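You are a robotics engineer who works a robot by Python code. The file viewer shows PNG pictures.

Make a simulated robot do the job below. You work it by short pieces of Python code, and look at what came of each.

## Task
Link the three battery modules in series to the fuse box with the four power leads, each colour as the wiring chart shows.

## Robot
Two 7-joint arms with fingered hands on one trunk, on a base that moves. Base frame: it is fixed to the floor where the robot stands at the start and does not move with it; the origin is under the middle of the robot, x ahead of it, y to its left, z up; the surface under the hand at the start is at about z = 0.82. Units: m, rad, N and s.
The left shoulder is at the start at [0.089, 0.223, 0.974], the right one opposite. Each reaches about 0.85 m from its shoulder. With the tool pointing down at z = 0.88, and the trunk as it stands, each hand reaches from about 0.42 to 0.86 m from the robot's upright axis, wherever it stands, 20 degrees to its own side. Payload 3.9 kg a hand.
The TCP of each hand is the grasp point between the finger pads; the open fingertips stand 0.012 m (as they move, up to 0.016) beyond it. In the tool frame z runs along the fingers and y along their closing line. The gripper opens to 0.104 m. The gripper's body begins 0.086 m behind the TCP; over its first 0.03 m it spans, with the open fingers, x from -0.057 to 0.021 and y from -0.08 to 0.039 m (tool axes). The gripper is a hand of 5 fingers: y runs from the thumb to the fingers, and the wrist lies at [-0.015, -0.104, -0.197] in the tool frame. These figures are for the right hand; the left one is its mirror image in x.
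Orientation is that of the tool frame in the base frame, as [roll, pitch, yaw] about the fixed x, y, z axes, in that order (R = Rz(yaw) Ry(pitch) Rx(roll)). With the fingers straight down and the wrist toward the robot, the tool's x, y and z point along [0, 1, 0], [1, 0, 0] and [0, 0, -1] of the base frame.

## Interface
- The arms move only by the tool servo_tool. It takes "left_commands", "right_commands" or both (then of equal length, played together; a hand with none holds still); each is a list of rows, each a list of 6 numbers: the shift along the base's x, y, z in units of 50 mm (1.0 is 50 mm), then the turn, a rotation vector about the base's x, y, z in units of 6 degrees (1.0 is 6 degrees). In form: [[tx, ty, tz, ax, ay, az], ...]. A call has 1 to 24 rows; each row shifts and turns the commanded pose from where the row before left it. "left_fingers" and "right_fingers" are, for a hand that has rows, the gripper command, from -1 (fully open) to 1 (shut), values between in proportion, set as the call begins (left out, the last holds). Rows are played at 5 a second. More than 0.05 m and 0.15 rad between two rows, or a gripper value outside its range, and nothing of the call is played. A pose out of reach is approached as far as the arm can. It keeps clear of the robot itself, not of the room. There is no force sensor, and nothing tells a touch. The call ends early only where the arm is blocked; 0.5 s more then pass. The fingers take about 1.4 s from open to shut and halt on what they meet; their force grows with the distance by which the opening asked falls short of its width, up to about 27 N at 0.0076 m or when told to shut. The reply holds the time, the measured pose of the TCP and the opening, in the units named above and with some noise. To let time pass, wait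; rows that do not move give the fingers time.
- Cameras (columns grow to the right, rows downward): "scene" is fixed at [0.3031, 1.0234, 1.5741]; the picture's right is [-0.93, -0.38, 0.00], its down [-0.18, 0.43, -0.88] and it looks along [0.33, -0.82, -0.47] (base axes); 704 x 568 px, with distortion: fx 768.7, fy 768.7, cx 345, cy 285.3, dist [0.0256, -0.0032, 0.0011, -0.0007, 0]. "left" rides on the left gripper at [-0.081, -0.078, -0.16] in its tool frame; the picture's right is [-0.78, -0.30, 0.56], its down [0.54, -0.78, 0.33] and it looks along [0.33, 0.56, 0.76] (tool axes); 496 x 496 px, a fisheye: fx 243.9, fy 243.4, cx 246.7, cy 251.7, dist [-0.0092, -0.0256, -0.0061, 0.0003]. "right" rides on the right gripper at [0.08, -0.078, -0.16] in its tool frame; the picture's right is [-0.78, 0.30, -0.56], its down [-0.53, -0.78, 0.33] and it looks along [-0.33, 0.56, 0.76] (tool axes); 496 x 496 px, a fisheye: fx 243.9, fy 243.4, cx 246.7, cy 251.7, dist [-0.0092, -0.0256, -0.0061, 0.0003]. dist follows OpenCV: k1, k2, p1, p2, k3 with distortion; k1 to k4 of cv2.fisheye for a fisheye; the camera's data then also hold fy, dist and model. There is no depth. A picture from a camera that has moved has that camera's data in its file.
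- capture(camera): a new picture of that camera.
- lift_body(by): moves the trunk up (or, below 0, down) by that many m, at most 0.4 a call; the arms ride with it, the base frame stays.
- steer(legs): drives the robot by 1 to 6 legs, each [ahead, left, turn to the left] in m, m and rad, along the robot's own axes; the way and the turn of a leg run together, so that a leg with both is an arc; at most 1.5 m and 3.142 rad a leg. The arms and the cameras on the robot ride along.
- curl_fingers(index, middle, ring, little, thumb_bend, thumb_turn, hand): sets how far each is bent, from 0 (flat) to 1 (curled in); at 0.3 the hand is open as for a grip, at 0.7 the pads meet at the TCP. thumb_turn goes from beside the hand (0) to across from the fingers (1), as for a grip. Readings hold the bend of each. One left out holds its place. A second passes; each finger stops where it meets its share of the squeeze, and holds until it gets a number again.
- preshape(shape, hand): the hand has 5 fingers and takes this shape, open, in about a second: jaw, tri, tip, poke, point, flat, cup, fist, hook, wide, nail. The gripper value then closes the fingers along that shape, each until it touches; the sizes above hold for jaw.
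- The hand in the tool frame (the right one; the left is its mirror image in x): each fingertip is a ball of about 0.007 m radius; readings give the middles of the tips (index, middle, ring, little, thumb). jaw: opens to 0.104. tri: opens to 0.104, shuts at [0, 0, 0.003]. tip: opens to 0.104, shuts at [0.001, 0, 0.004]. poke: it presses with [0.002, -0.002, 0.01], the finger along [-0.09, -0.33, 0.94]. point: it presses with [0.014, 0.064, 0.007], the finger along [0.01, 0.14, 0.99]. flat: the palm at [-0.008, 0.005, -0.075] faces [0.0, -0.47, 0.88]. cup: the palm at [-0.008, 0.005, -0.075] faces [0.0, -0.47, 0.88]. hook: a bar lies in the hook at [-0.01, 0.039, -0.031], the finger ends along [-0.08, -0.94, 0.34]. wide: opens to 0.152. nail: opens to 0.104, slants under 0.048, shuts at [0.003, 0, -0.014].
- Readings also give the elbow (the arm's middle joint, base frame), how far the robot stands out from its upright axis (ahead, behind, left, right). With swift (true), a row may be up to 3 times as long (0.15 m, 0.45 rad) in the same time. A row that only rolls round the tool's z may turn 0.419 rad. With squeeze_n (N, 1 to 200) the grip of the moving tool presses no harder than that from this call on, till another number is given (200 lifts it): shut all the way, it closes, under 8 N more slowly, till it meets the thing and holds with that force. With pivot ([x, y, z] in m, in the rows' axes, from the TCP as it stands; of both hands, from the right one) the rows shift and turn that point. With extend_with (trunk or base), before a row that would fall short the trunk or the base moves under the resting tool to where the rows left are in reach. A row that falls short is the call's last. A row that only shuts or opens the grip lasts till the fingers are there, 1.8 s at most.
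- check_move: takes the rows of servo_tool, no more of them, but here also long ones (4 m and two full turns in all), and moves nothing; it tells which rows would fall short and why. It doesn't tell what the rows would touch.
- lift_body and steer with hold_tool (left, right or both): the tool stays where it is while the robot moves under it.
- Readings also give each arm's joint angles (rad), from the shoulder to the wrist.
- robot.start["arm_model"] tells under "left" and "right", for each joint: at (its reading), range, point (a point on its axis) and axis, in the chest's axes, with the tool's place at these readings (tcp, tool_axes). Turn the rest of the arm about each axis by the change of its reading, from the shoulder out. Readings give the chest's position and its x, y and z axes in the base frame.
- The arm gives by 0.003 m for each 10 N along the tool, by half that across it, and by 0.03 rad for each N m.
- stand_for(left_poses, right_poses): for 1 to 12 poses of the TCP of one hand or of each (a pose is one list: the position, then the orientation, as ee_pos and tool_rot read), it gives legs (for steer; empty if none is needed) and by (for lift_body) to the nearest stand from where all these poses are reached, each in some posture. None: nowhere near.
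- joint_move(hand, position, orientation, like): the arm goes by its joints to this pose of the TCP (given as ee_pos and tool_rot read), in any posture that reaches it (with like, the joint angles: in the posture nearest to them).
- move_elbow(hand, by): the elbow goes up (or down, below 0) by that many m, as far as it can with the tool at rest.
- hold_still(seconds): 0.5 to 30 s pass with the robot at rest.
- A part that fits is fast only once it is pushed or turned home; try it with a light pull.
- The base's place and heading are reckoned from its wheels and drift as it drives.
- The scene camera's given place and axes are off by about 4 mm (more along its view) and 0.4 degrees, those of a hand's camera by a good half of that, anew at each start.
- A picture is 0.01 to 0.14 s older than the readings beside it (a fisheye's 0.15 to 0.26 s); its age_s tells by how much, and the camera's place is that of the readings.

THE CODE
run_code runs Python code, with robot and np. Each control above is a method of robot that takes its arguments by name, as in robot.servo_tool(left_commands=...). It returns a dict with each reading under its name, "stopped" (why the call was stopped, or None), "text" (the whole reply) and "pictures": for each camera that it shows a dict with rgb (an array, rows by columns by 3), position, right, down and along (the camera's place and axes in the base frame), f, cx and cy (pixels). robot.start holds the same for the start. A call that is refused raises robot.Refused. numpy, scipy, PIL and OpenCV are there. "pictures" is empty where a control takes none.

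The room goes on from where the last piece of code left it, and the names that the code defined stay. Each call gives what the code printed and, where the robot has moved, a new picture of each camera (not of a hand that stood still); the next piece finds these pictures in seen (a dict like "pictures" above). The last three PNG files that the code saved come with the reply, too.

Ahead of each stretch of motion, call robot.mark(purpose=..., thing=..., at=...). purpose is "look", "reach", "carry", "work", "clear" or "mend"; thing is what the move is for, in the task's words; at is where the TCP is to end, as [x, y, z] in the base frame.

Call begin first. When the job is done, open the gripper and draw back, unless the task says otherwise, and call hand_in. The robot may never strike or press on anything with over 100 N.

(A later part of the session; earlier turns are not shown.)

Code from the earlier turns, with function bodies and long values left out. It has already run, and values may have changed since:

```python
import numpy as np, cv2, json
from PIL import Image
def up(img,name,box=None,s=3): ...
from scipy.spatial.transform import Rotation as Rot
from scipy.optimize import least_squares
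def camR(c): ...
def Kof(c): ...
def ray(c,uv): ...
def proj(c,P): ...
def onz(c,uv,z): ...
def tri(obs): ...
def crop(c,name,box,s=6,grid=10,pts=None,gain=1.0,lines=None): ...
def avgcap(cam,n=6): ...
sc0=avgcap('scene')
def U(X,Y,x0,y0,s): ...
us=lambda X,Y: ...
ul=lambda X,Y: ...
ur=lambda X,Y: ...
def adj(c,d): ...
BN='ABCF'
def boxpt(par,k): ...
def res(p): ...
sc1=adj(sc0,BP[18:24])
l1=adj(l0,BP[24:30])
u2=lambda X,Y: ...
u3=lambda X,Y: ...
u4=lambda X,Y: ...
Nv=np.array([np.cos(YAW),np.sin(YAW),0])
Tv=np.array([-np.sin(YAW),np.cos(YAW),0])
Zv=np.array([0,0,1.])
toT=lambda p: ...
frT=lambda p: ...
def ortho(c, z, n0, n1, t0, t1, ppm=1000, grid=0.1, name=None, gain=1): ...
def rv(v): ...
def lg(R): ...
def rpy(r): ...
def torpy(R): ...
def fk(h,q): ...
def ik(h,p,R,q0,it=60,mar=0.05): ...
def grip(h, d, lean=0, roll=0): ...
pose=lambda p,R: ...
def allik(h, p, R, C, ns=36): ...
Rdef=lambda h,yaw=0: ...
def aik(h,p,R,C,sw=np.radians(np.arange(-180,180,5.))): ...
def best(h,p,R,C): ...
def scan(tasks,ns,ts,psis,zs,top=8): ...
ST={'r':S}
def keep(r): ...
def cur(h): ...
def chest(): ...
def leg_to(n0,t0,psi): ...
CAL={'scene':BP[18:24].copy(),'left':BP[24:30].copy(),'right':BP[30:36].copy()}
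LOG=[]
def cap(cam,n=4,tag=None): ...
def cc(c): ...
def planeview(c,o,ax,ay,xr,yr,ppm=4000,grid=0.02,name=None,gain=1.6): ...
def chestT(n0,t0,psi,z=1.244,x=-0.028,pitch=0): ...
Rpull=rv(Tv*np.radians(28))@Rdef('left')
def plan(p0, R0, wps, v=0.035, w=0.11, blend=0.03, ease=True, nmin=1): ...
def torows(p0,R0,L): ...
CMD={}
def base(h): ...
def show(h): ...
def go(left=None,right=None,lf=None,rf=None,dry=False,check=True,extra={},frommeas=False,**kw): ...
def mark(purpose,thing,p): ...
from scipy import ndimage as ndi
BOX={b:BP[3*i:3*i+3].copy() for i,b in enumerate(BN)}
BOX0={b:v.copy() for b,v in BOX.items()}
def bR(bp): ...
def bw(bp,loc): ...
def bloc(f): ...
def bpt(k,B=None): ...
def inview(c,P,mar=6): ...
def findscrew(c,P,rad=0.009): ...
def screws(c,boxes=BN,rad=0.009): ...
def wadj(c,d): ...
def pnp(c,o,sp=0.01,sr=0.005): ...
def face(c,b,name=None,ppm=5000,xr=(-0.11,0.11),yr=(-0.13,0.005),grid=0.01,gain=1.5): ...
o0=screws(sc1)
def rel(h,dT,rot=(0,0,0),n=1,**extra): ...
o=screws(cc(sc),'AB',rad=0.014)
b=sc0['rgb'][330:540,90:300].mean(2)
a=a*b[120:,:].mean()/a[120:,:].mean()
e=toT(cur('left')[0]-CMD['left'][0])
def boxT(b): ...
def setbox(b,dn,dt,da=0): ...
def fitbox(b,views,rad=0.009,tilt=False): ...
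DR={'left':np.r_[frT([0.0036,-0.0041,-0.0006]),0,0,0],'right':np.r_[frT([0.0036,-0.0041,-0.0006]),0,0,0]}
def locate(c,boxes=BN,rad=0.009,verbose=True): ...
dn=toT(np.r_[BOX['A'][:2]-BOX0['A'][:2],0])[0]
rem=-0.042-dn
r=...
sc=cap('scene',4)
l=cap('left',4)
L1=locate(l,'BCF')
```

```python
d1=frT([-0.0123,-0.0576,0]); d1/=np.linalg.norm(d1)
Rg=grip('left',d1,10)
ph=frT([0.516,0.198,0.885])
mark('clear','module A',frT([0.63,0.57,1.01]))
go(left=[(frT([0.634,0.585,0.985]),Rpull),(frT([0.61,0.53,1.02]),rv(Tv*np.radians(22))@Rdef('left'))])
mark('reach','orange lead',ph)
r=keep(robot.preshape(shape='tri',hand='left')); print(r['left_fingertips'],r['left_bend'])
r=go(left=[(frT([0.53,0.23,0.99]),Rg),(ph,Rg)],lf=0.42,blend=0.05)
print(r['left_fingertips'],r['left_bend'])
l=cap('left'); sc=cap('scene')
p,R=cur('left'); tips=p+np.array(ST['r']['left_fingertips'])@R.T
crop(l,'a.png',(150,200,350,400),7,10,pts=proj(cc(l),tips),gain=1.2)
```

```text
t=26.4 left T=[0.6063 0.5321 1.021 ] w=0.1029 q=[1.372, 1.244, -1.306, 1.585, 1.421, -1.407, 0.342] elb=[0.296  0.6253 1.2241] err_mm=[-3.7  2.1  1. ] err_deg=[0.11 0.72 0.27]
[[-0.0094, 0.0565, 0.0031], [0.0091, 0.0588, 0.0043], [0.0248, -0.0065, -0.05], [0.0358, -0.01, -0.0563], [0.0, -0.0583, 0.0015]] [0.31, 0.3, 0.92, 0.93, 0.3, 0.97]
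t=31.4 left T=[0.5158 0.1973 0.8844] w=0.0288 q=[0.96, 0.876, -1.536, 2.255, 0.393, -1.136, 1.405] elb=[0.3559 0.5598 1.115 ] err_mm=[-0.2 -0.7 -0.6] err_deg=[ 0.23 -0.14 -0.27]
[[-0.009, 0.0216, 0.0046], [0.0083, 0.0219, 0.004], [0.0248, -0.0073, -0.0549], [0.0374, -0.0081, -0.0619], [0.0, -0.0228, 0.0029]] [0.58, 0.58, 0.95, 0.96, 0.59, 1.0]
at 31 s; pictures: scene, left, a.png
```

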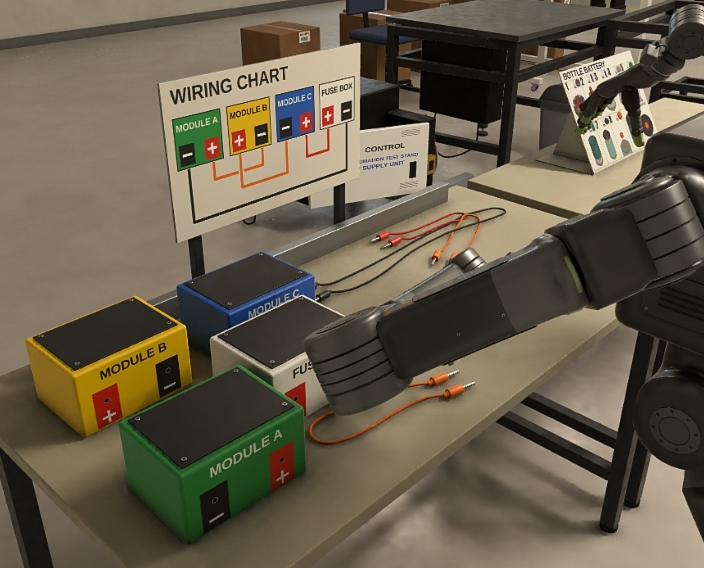

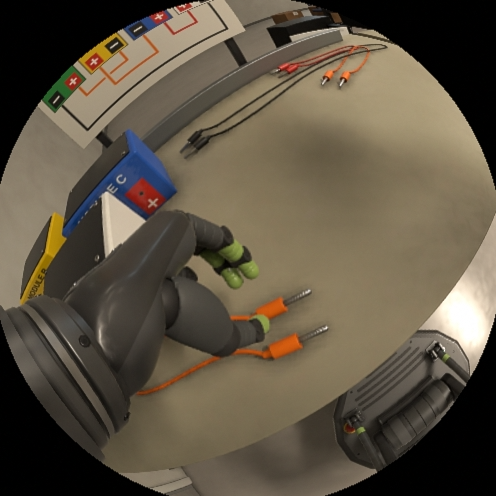

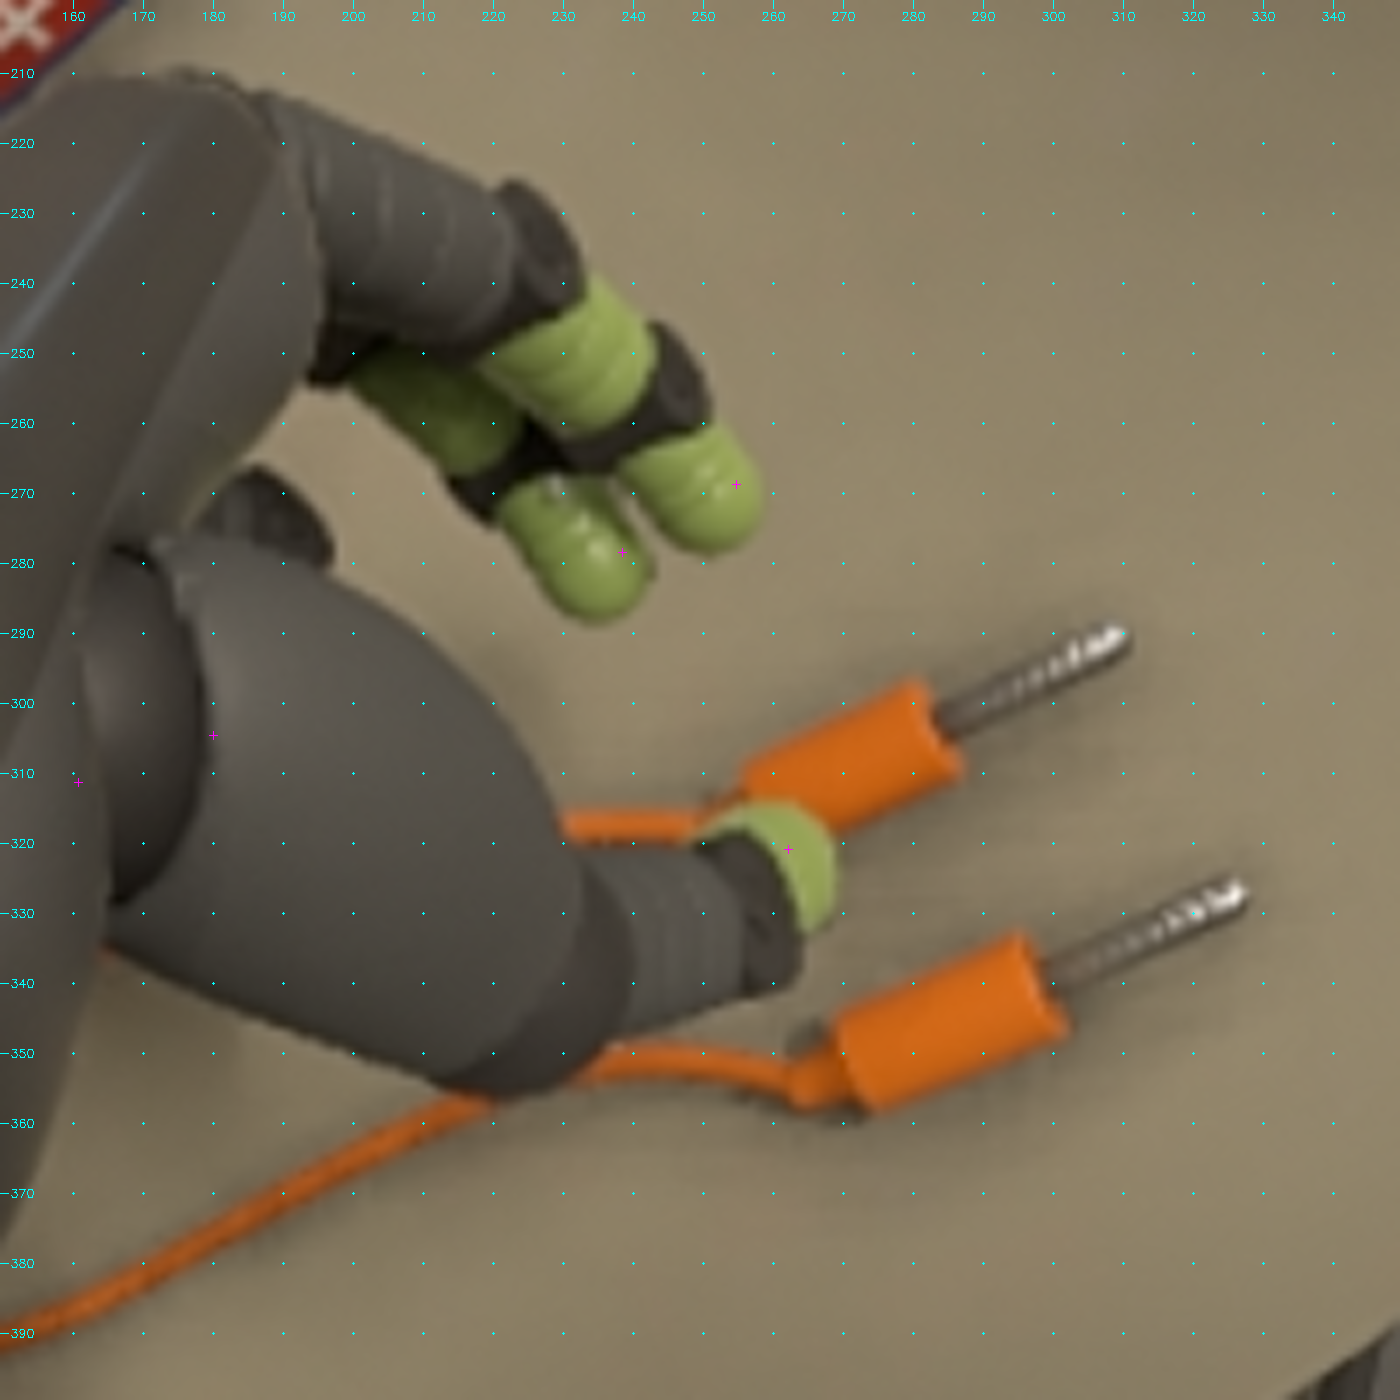

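```python
PL=dict(rb=0.008,lb=0.031,rp=0.0025,lp=0.028)
def samp(c,uv):
    uv=np.asarray(uv,np.float32); sh=uv.shape[:-1]; u=uv.reshape(1,-1,2)
    return cv2.remap(c['rgb'].astype(np.float32),u[...,0],u[...,1],cv2.INTER_CUBIC).reshape(*sh,3)
def silpts(c,P,d,r,ss):
    out=[]
    for sg in (1,-1):
        X=P+np.outer(ss,d); v=c['position']-X; v-=np.outer(v@d,d); D=np.linalg.norm(v,axis=1)[:,None]; v/=D; s=np.cross(d,v)
        out.append(X+r*(r/D*v+sg*np.sqrt(1-(r/D)**2)*s))
    return out
def circ(P,d,r,n=40):
    a=np.cross(d,Zv); a/=np.linalg.norm(a); b=np.cross(a,d); t=np.linspace(0,2*np.pi,n)
    return P+r*(np.outer(np.cos(t),a)+np.outer(np.sin(t),b))
def plugl(c,P,d):
    L=[proj(c,x) for x in silpts(c,P,d,PL['rb'],np.array([0,-PL['lb']]))]
    L+=[proj(c,x) for x in silpts(c,P,d,PL['rp'],np.array([0,PL['lp']-PL['rp']]))]
    L+=[proj(c,circ(P,d,PL['rb'])),proj(c,circ(P-d*PL['lb'],d,PL['rb']))]
    T=P+d*(PL['lp']-PL['rp']); v=T-c['position']; L.append(proj(c,circ(T,v/np.linalg.norm(v),PL['rp'])))
    return L
def dvec(yaw,pitch): return np.array([np.cos(yaw)*np.cos(pitch),np.sin(yaw)*np.cos(pitch),np.sin(pitch)])
lh=l; Lh=wadj(cc(l),np.r_[frT([0.002,-0.003,-0.0005]),0,0,np.radians(-0.3)])
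u5=lambda X,Y:U(X,Y,150,200,7)
print('o1 tip',tri([(sc1,u2(708,188)),(l1,ul(1220,1176)),(Lh,u5(1130,635))]))
print('o2 tip',tri([(sc1,u2(903,323)),(l1,ul(1200,1308)),(Lh,u5(1248,891))]))
for nm,a,b,c_ in (('o1',(1130,635),(940,724),(762,811)),('o2',(1248,891),(1044,982),(853,1067))):
    X=[onz(Lh,u5(*v),0.830) for v in (a,b,c_)]; print(nm,toT(X),np.linalg.norm(X[0]-X[1]),np.linalg.norm(X[2]-X[1]))
    dd=(X[0]-X[2])/np.linalg.norm(X[0]-X[2])
    if nm=='o1': LL=plugl(Lh,X[1],dd)
    else: LL+=plugl(Lh,X[1],dd)
crop(l,'a.png',(240,280,340,370),14,10,lines=LL,gain=1.2)
print(proj(l,tips),proj(cc(l),tips))
Image.fromarray(face(Lh,'C')).save('b.png')
```

```text
o1 tip (array([ 0.5284, -0.0551,  0.8302]), [array([-0.4, -0. ]), array([-0.2,  0.3]), array([ 0.6, -0.4])])
o2 tip (array([ 0.495 , -0.032 ,  0.8309]), [array([-0.4, -0. ]), array([-0.3, -0.1]), array([1.3, 0. ])])
o1 [[0.5091 0.1529 0.83  ]
 [0.5162 0.1814 0.83  ]
 [0.5221 0.2095 0.83  ]] 0.029373539310262053 0.028755595166943836
o2 [[0.4702 0.1616 0.83  ]
 [0.4772 0.1902 0.83  ]
 [0.483  0.2184 0.83  ]] 0.02947057377495137 0.028707862376435956
[[255.2666 270.513 ]
 [238.9791 280.1191]
 [180.6478 306.7362]
 [161.4573 313.4511]
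 [262.749  322.6888]] [[254.7436 268.7395]
 [238.4414 278.3621]
 [179.9886 304.6189]
 [160.7761 311.3505]
 [262.1606 320.8959]]
at 31 s; pictures: a.png, b.png
```

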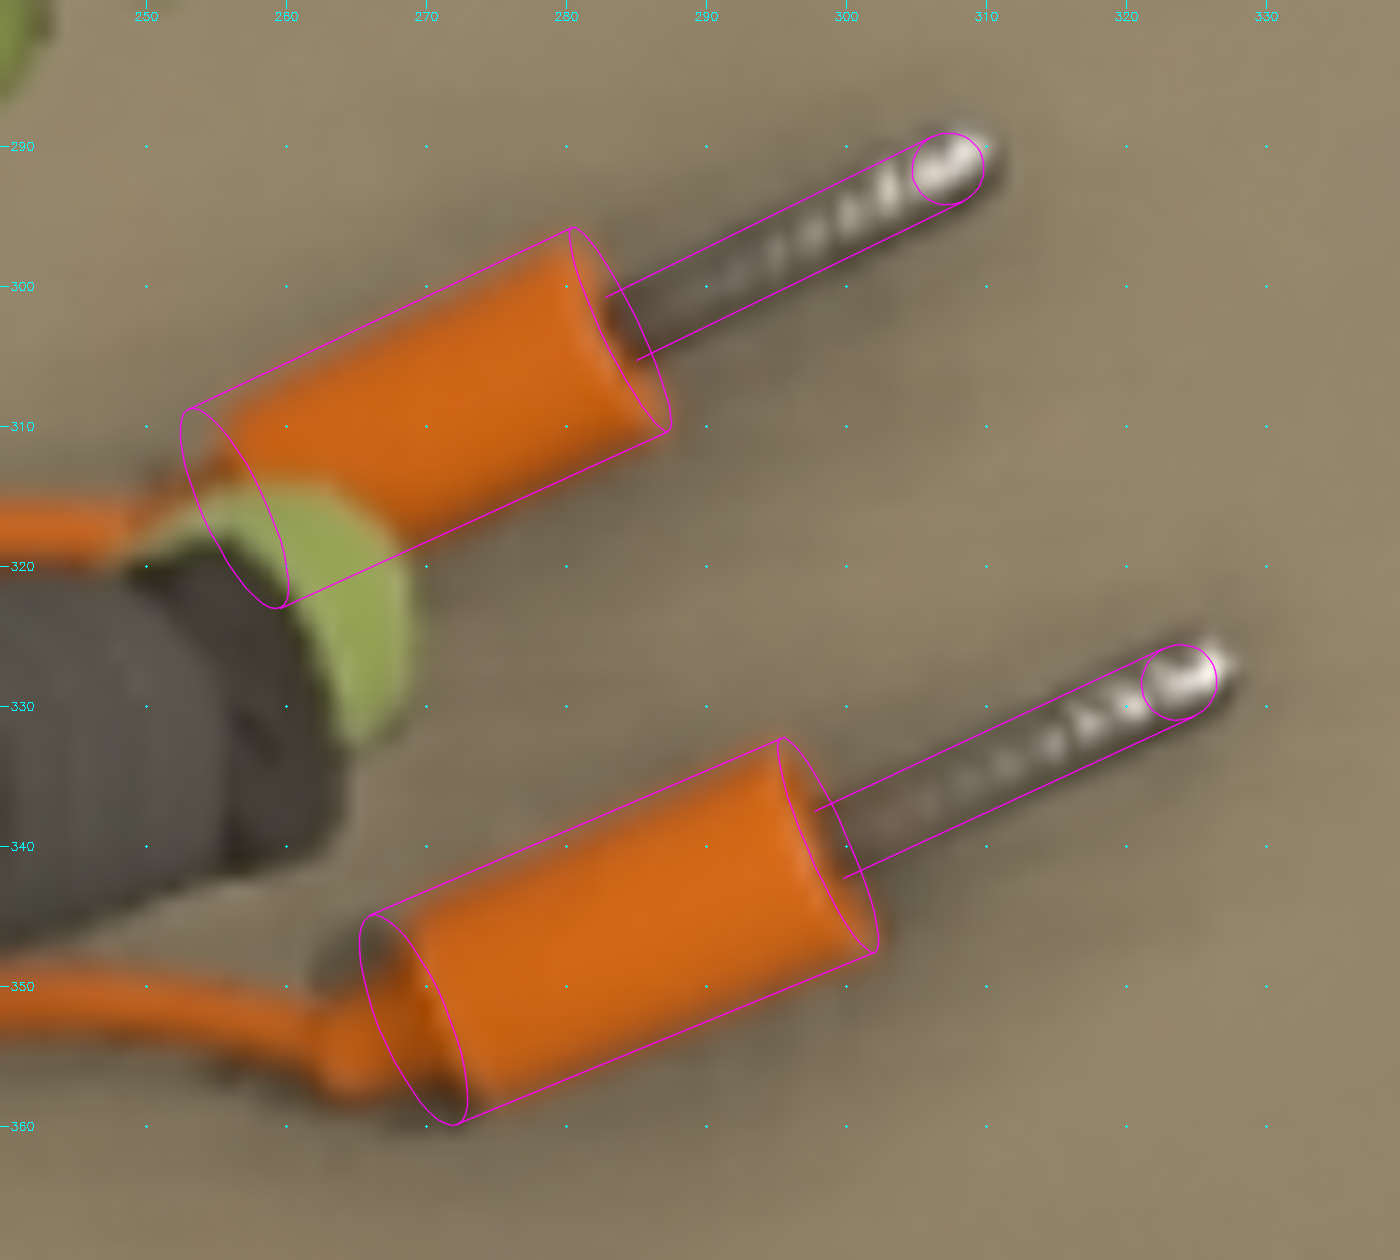

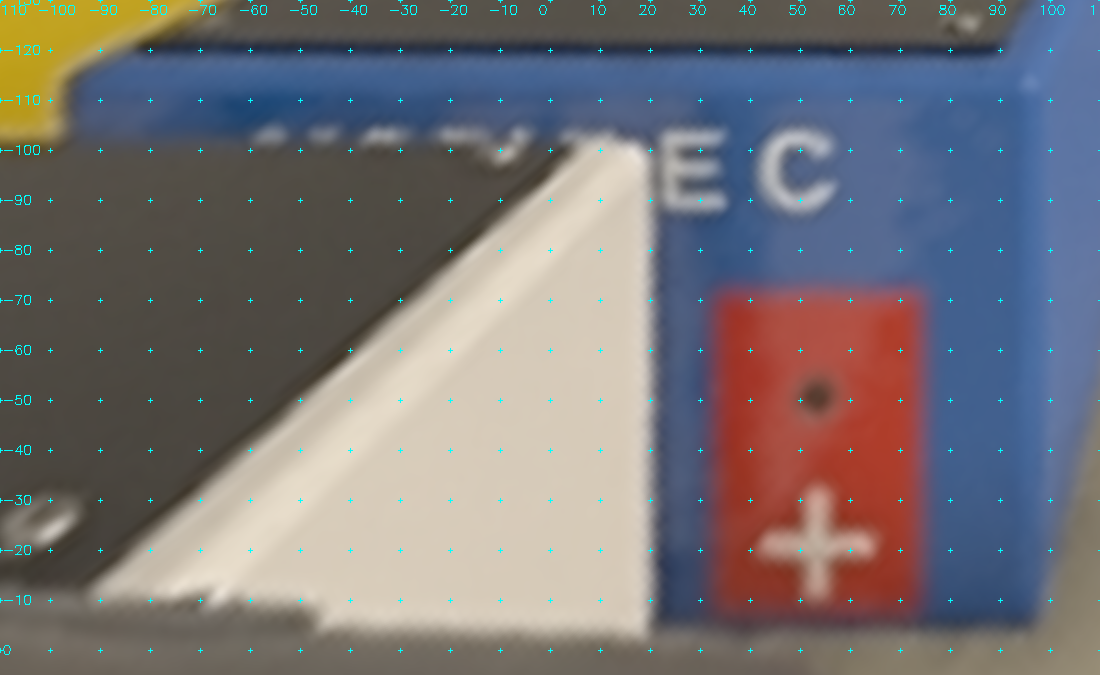

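```python
PL.update(lb=0.028,lp=0.030,rb=0.0078)
c=cc(l); X=[onz(c,u5(*v),0.8305) for v in ((1130,635),(940,724),(762,811))]
d=(X[0]-X[2])/np.linalg.norm(X[0]-X[2]); Rg=grip('left',d,10)
pg=X[1]-d*0.0133-Rg[:,2]*0.005; print(toT(pg),toT(d))
mark('reach','orange lead',pg)
r=go(left=[(pg+Zv*0.015,Rg),(pg,Rg)],v=0.015,frommeas=True,blend=0.01)
l=cap('left'); p,R=cur('left'); tips=p+np.array(ST['r']['left_fingertips'])@R.T
print(r['left_fingertips'],tips[:,2])
crop(l,'a.png',(205,240,325,360),11,10,pts=proj(cc(l),tips),lines=plugl(cc(l),X[1],d),gain=1.2)
```

```text
[0.5172 0.1987 0.8354] [-0.2186 -0.9758  0.    ]
t=33.1 left T=[0.518  0.1996 0.8364] w=0.0288 q=[0.885, 0.855, -1.58, 2.143, 0.288, -1.028, 1.428] elb=[0.3506 0.5574 1.0949] err_mm=[0.8 0.9 1. ] err_deg=[-0.16  0.19  0.32]
[[-0.009, 0.0216, 0.0046], [0.0083, 0.0219, 0.004], [0.0248, -0.0073, -0.0549], [0.0374, -0.0081, -0.0619], [0.0, -0.0228, 0.0029]] [0.8334 0.8309 0.8861 0.8907 0.8336]
at 33 s; pictures: scene, left, a.png
```

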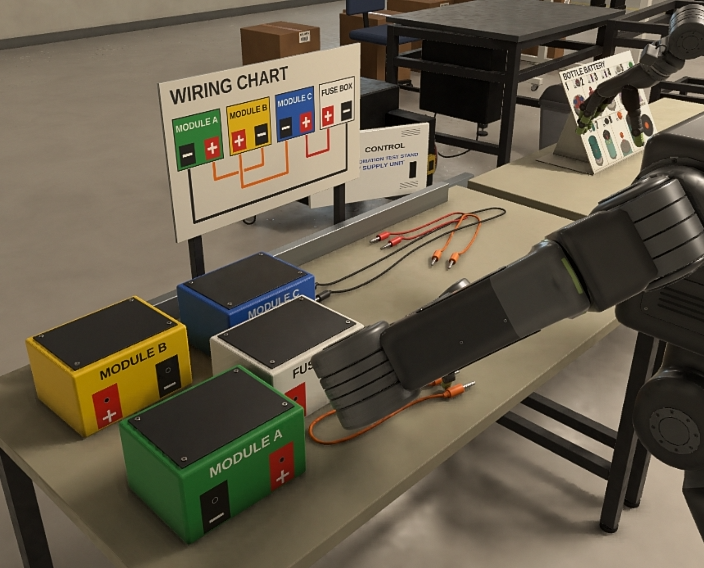

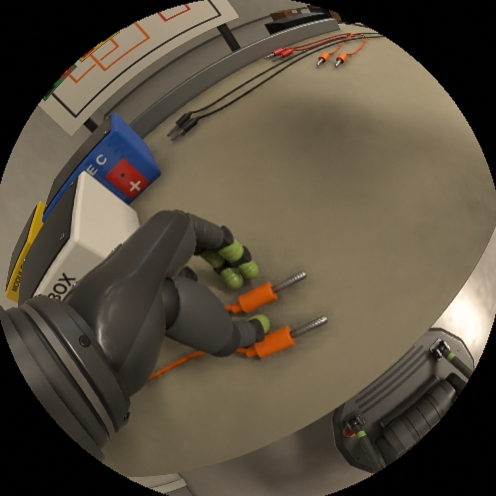

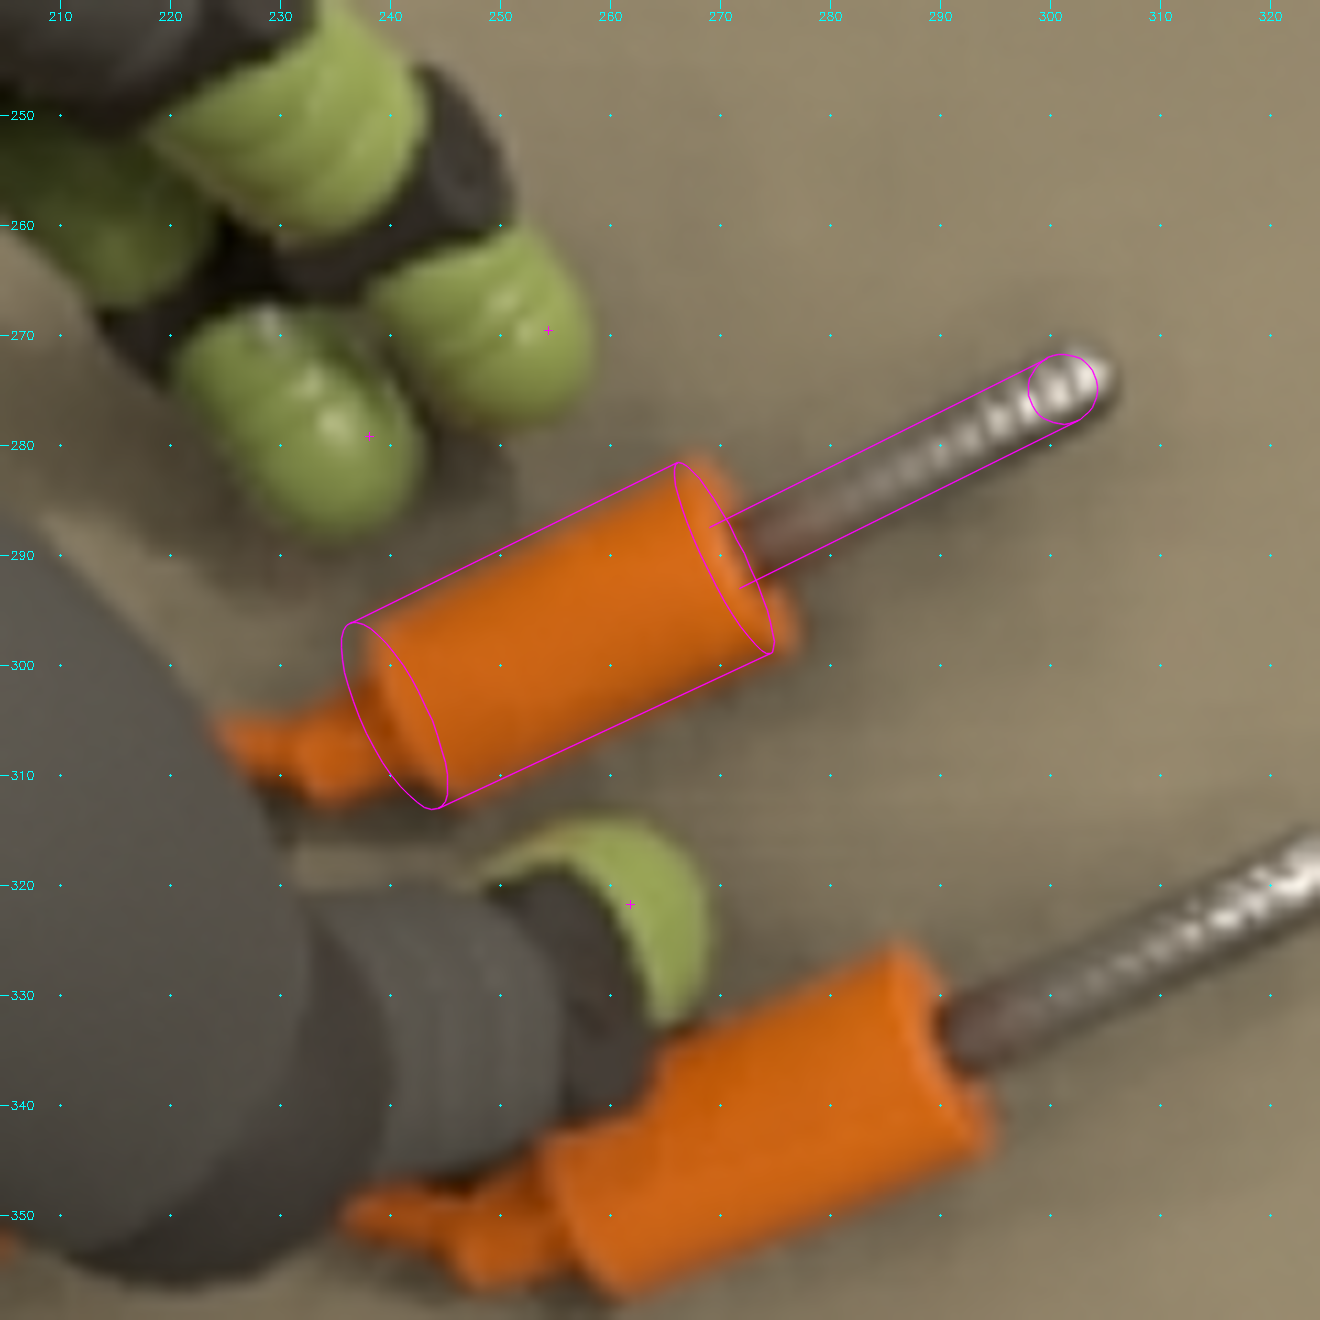

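```python
mark('reach','orange lead',pg+d*0.0015-Zv*0.001)
r=rel('left',toT(d*0.0015-Zv*0.0012))
lpre=cap('left')
r=keep(robot.servo_tool(left_commands=[[0]*6],left_fingers=1.0,squeeze_n=27)); show('left')
l=cap('left'); lgr=l; p,R=cur('left'); tips=p+np.array(ST['r']['left_fingertips'])@R.T
print(r['left_fingertips'],tips[:,2],r['left_bend'])
a=crop(lpre,None,(215,250,315,330),11,10,gain=1.2); b=crop(l,None,(215,250,315,330),11,10,pts=proj(cc(l),tips),gain=1.2)
Image.fromarray(np.vstack([a,b])).save('a.png')
```

```text
t=33.8 left T=[0.5183 0.1986 0.8348] w=0.0288 q=[0.881, 0.852, -1.58, 2.14, 0.284, -1.028, 1.429] elb=[0.3526 0.5536 1.0941] err_mm=[1.4 1.4 0.6] err_deg=[-0.16  0.19  0.32]
t=36.1 left T=[0.5187 0.1994 0.8351] w=0.0073 q=[0.881, 0.848, -1.578, 2.14, 0.284, -1.031, 1.429] elb=[0.3519 0.5557 1.0958] err_mm=[1.8 2.2 0.9] err_deg=[-0.23  0.14  0.45]
[[-0.0081, 0.0096, 0.0039], [0.0035, 0.0123, 0.0029], [0.0251, -0.0062, -0.0655], [0.0372, -0.0058, -0.0696], [-0.0002, -0.0105, 0.0022]] [0.8327 0.8316 0.8951 0.897  0.833 ] [0.68, 0.66, 1.0, 1.0, 0.67, 1.0]
at 36 s; pictures: scene, left, a.png
```

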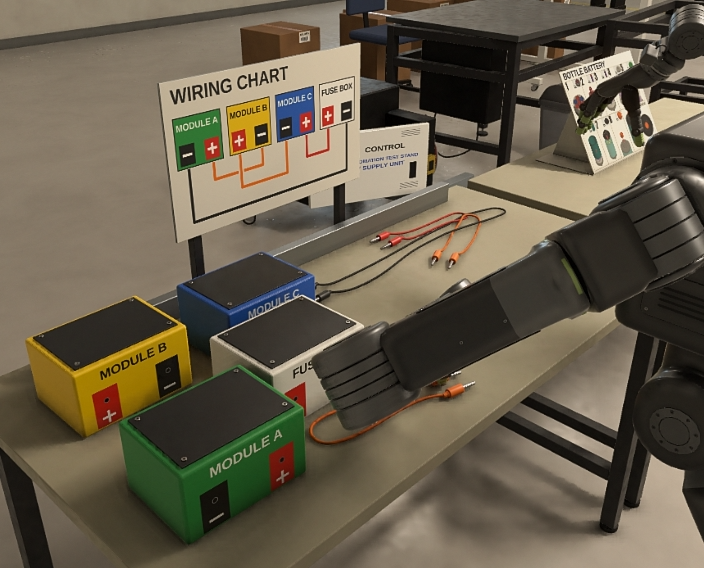

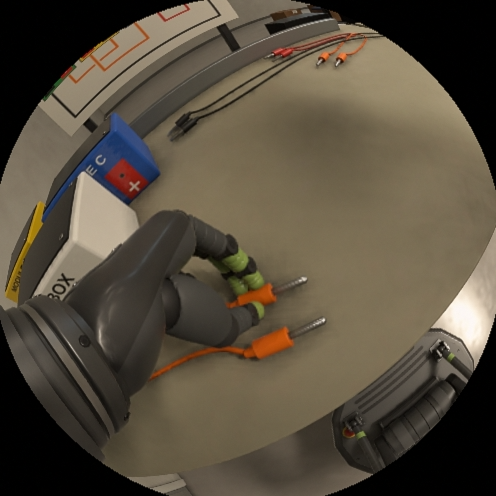

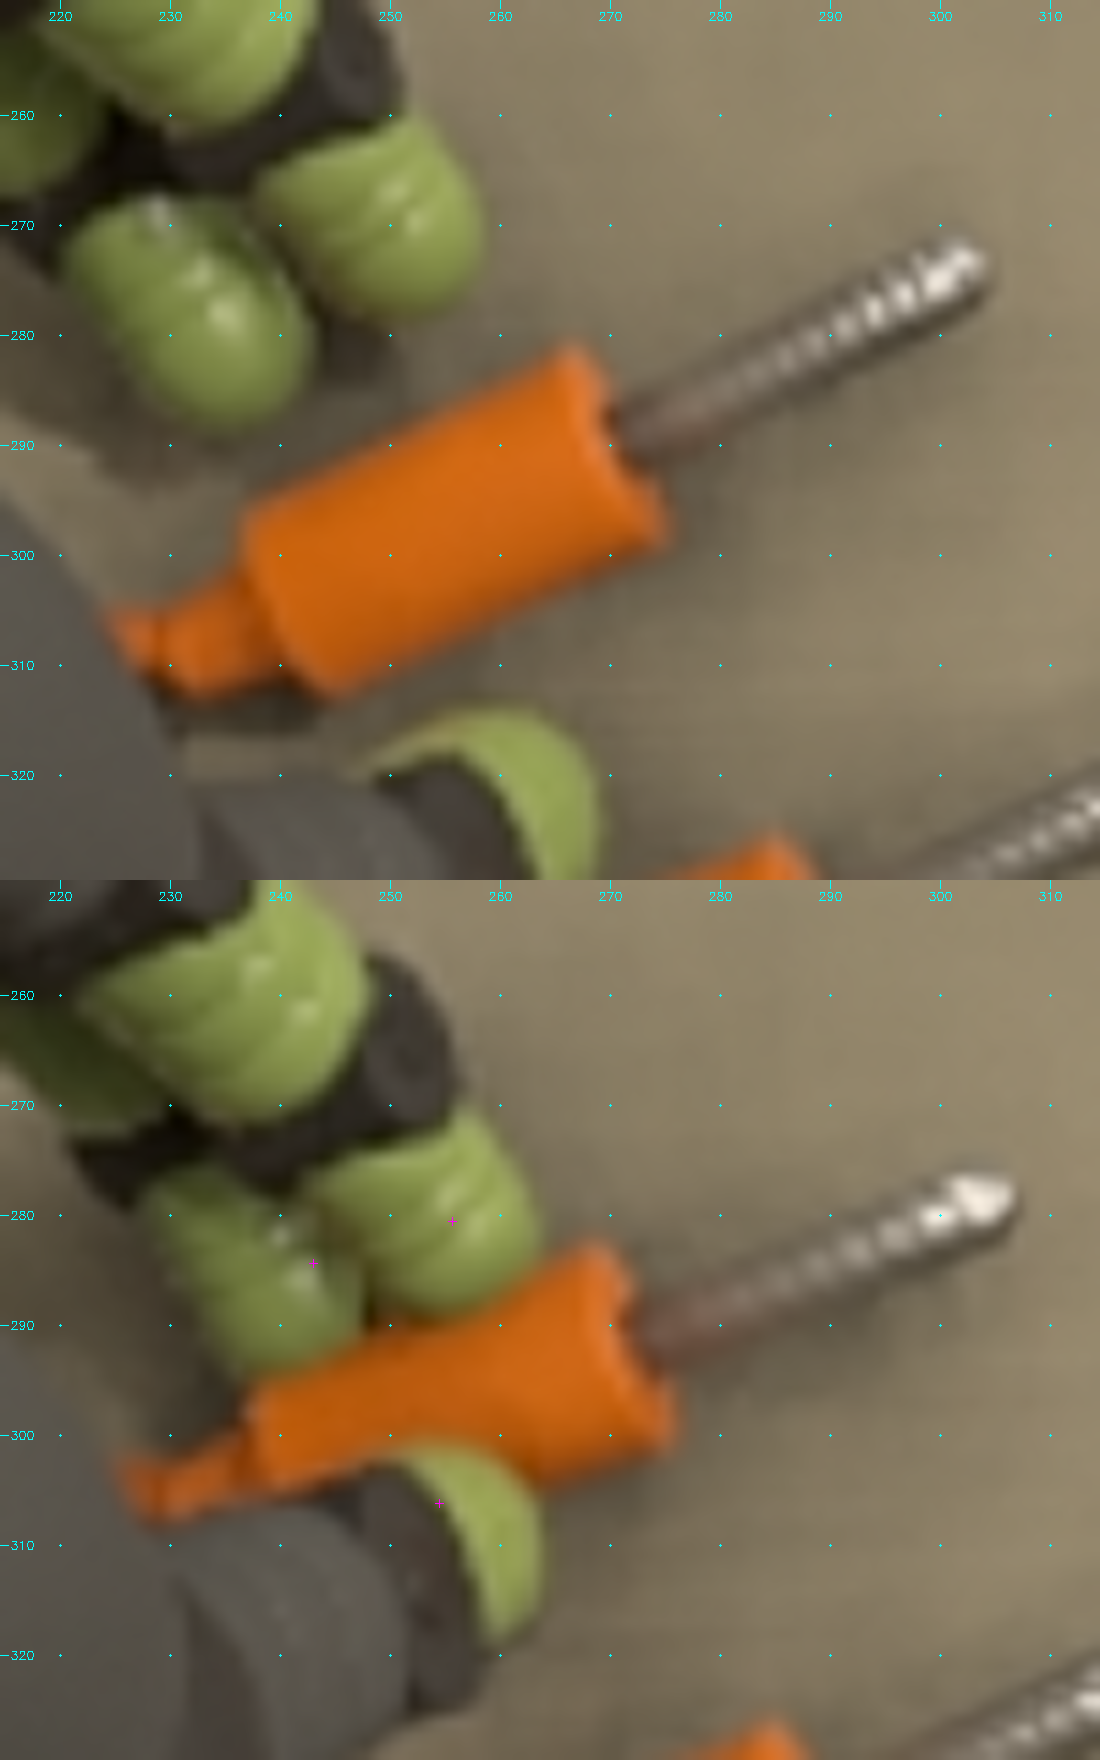

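```python
mark('carry','orange lead',cur('left')[0]+Zv*0.03)
r=rel('left',(0,0,0.032),n=4)
l=cap('left'); p,R=cur('left'); tips=p+np.array(ST['r']['left_fingertips'])@R.T
print(r['left_fingertips'],r['left_bend'])
a=crop(lgr,None,(215,250,315,330),11,10,gain=1.2); b=crop(l,None,(215,250,315,330),11,10,pts=proj(cc(l),tips),gain=1.2)
Image.fromarray(np.vstack([a,b])).save('a.png')
sc=cap('scene'); crop(sc,'b.png',(380,330,490,420),10,10,gain=1.2)
```

```text
t=37.5 left T=[0.5168 0.1975 0.8663] w=0.0 q=[0.927, 0.867, -1.546, 2.211, 0.36, -1.094, 1.407] elb=[0.3545 0.5609 1.1082] err_mm=[-0.1  0.3  0.1] err_deg=[-0.11  0.17  0.21]
[[-0.0086, 0.0055, 0.0038], [0.0104, 0.002, 0.0021], [0.0255, -0.007, -0.0579], [0.036, -0.008, -0.0638], [-0.0011, 0.0007, 0.0004]] [0.7, 0.72, 0.96, 0.97, 0.7, 1.0]
at 37 s; pictures: scene, left, a.png, b.png
```

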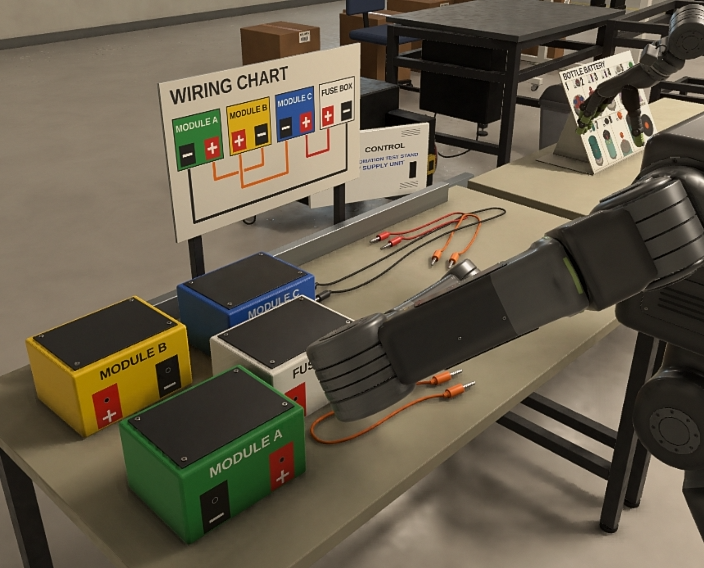

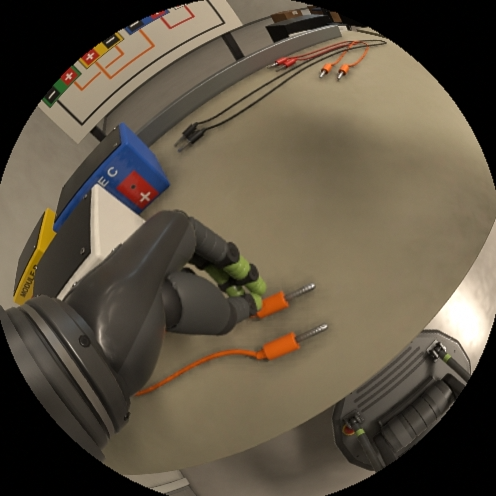

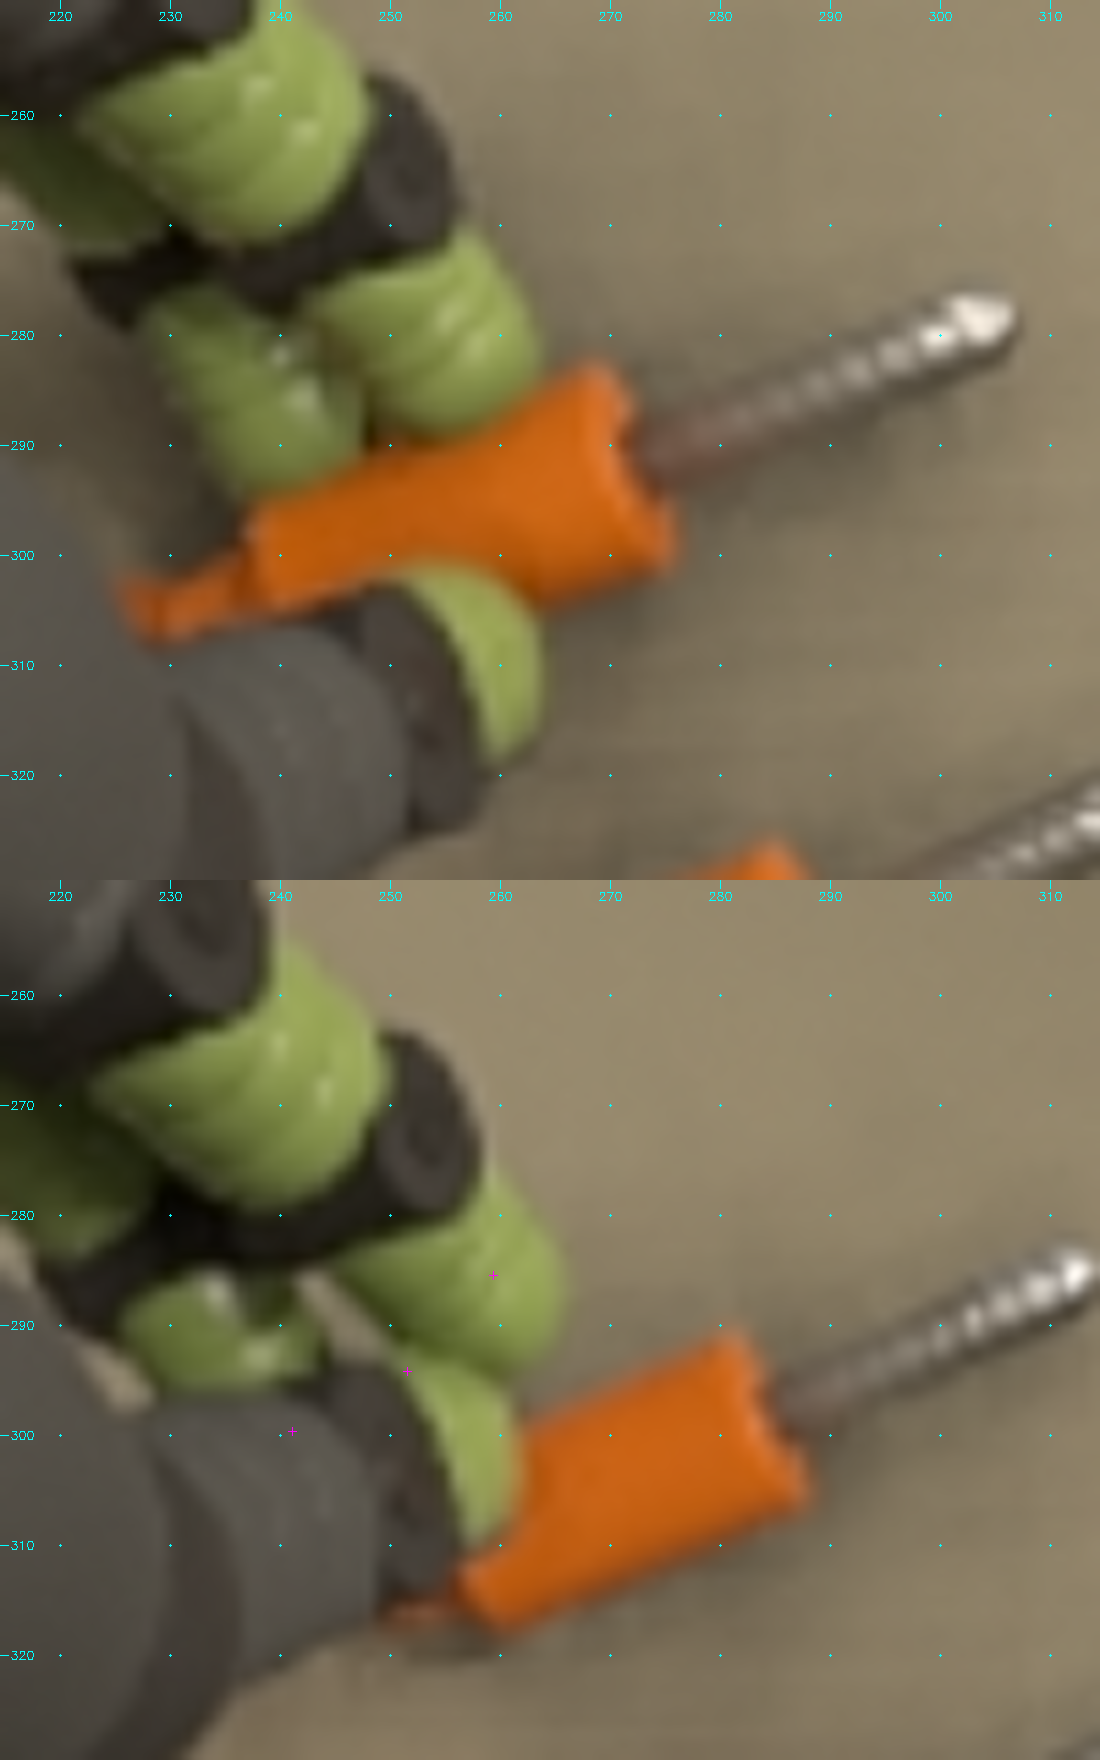

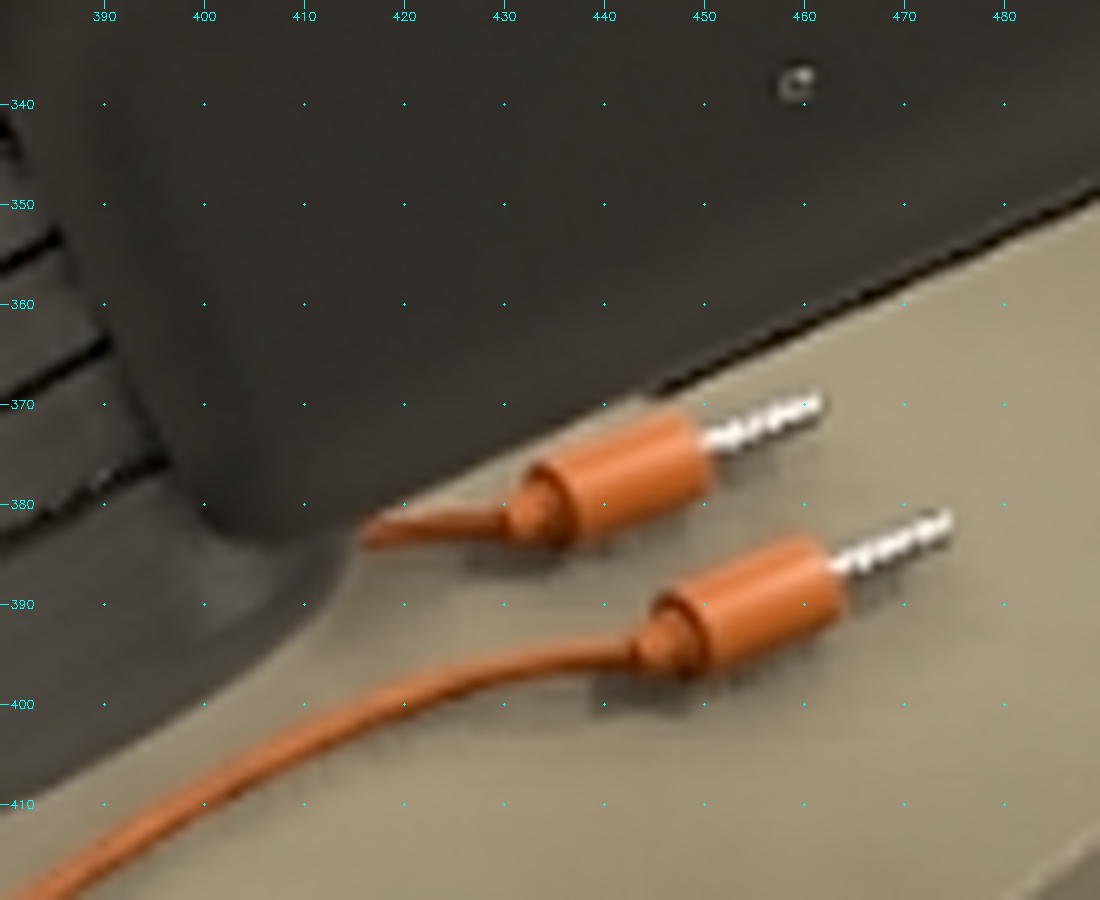

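```python
def fgscore(rgb,col):
    R,G,B=rgb[...,0],rgb[...,1],rgb[...,2]
    if col=='orange': return (R-G)/(R+G+B+30)
    if col=='red': return (R-G)/(R+G+B+30)
    return -np.log(R+G+B+40)
def edge(c,uv,nrm,col,hw=3.5):
    s=np.linspace(-hw,hw,29); f=fgscore(samp(c,uv[:,None]+s[None,:,None]*nrm[:,None]),col)
    g=-np.gradient(ndi.gaussian_filter1d(f,1.5,axis=1),axis=1); g=np.maximum(g,0); i=g.argmax(1); o=np.zeros(len(uv))
    for k in range(len(uv)):
        w=np.maximum(g[k]-0.4*g[k,i[k]],0)*(abs(s-s[i[k]])<2); o[k]=(w@s)/max(w.sum(),1e-9)
    return uv+o[:,None]*nrm,(f[:,:5].mean(1)-f[:,-5:].mean(1))
def toolcam(c):
    # camera in the tool frame (nominal mount + calibration)
    h=c['cam']; k=dict(c); k['position']=MOUNT[h][0]; k['right'],k['down'],k['along']=MOUNT[h][1].T; return adj(k,CAL[h])
MOUNT={}
for h in ('left','right'):
    Ls=[c for c in LOG if c['cam']==h]
    pos=[rpy(c['st'][h+'_tool_rot']).T@(c['position']-c['st'][h+'_ee_pos']) for c in Ls]
    Rs=Rot.from_matrix([rpy(c['st'][h+'_tool_rot']).T@camR(c) for c in Ls])
    MOUNT[h]=(np.mean(pos,0),Rs.mean().as_matrix()); print(h,MOUNT[h][0],np.std(pos,0),np.degrees((Rs*Rs.mean().inv()).as_rotvec()).std(0))
def lying(c,tip,front,z=0.8305):
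    T,F=onz(c,tip,z),onz(c,front,z); d=(T-F)/np.linalg.norm(T-F); return (F+T-d*PL['lp'])/2,d
c=cc(l); F1,d=lying(c,(315.0,284.2),(284.6,298.3)); print(toT(F1),toT(d))
crop(l,'a.png',(240,265,340,365),12,10,lines=plugl(c,F1,d),gain=1.2)
```

```text
left [-0.0812 -0.0782 -0.1597] [0.0009 0.0009 0.0008] [0.1289 0.0681 0.0944]
right [ 0.0801 -0.0783 -0.1583] [0.0005 0.0002 0.0001] [0.0944 0.0134 0.0049]
[0.5114 0.1795 0.8305] [-0.2445 -0.9697  0.    ]
at 37 s; pictures: a.png
```

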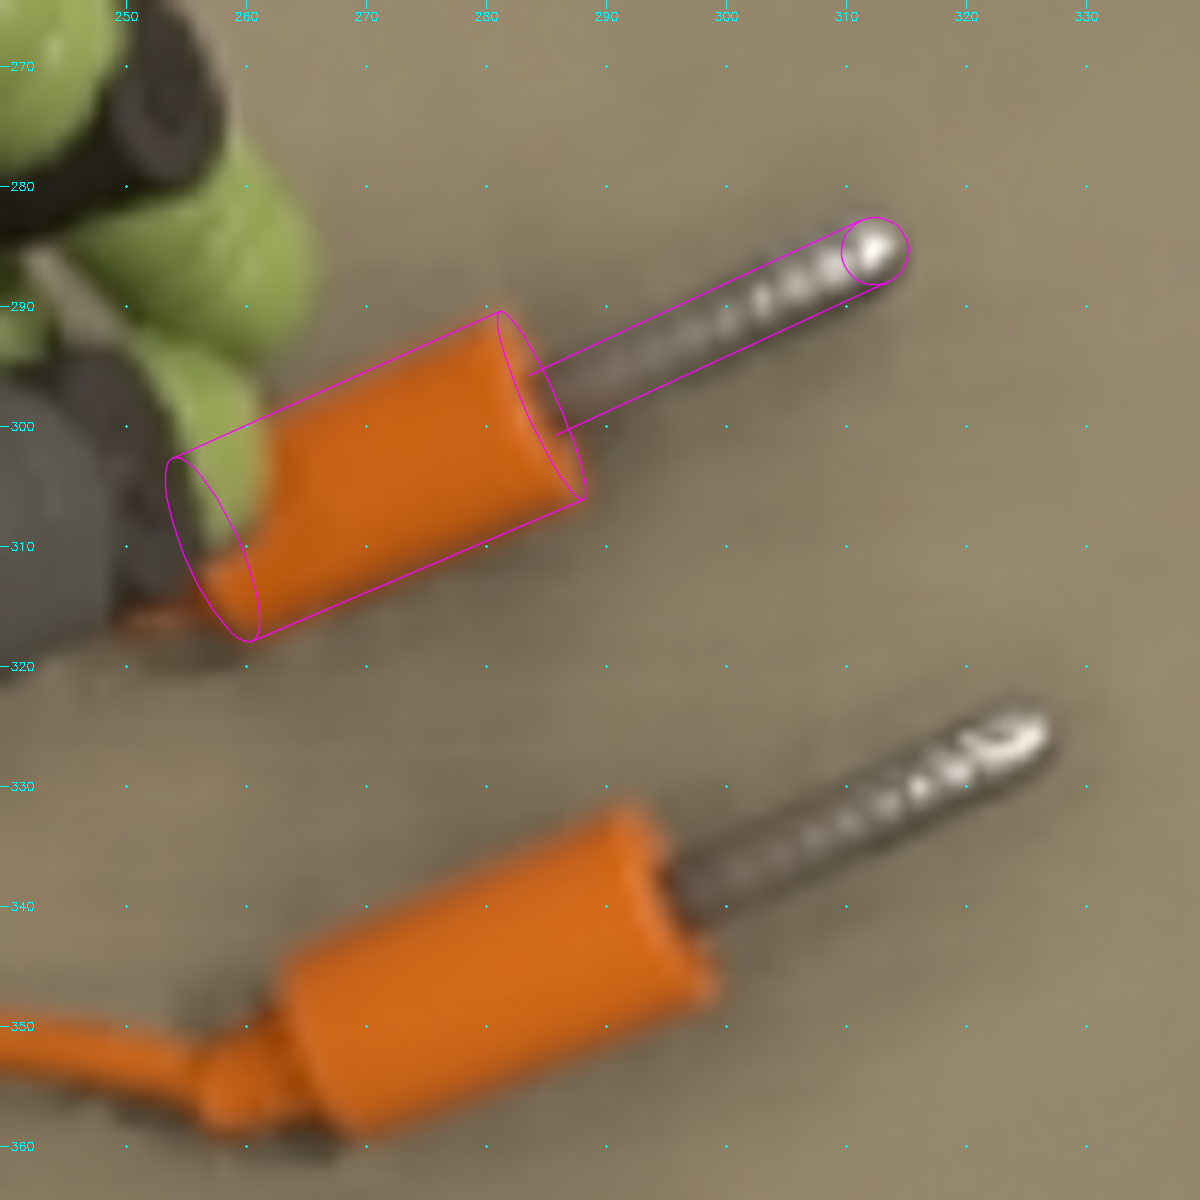

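```python
Rg=grip('left',d,2,2)
pg=F1-d*0.0133; pg[2]=0.8295
mark('mend','orange lead',pg)
pa=pg+Zv*0.028
r=go(left=[(pa,Rg)],lf=0.42,ease=False,nmin=3)
r=go(left=[(pg,Rg)],v=0.008)
l=cap('left'); p,R=cur('left'); tips=p+np.array(ST['r']['left_fingertips'])@R.T
print(r['left_fingertips'],tips[:,2],r['left_bend'], l['position']-R@MOUNT['left'][0])
crop(l,'a.png',(205,240,325,360),11,10,pts=proj(cc(l),tips),lines=plugl(cc(l),F1,d),gain=1.2)
```

```text
t=38.6 left T=[0.516  0.193  0.8572] w=0.0298 q=[0.929, 0.782, -1.606, 2.211, 0.239, -1.244, 1.396] elb=[0.3692 0.5391 1.0965] err_mm=[ 1.3  0.6 -0.3] err_deg=[-0.31 -0.02  0.28]
t=40.2 left T=[0.5157 0.191  0.8322] w=0.0305 q=[0.881, 0.766, -1.616, 2.149, 0.188, -1.194, 1.403] elb=[0.3641 0.5348 1.0833] err_mm=[ 1.1 -1.4  2.7] err_deg=[-0.38  0.17  0.22]
[[-0.0083, 0.0215, 0.0034], [0.0091, 0.022, 0.0032], [0.0255, -0.0062, -0.0547], [0.0361, -0.0084, -0.062], [-0.0005, -0.0226, 0.0033]] [0.8299 0.8294 0.8855 0.8923 0.8282] [0.59, 0.59, 0.95, 0.96, 0.58, 1.0] [ 0.55   -0.022   0.8323]
at 40 s; pictures: scene, left, a.png
```

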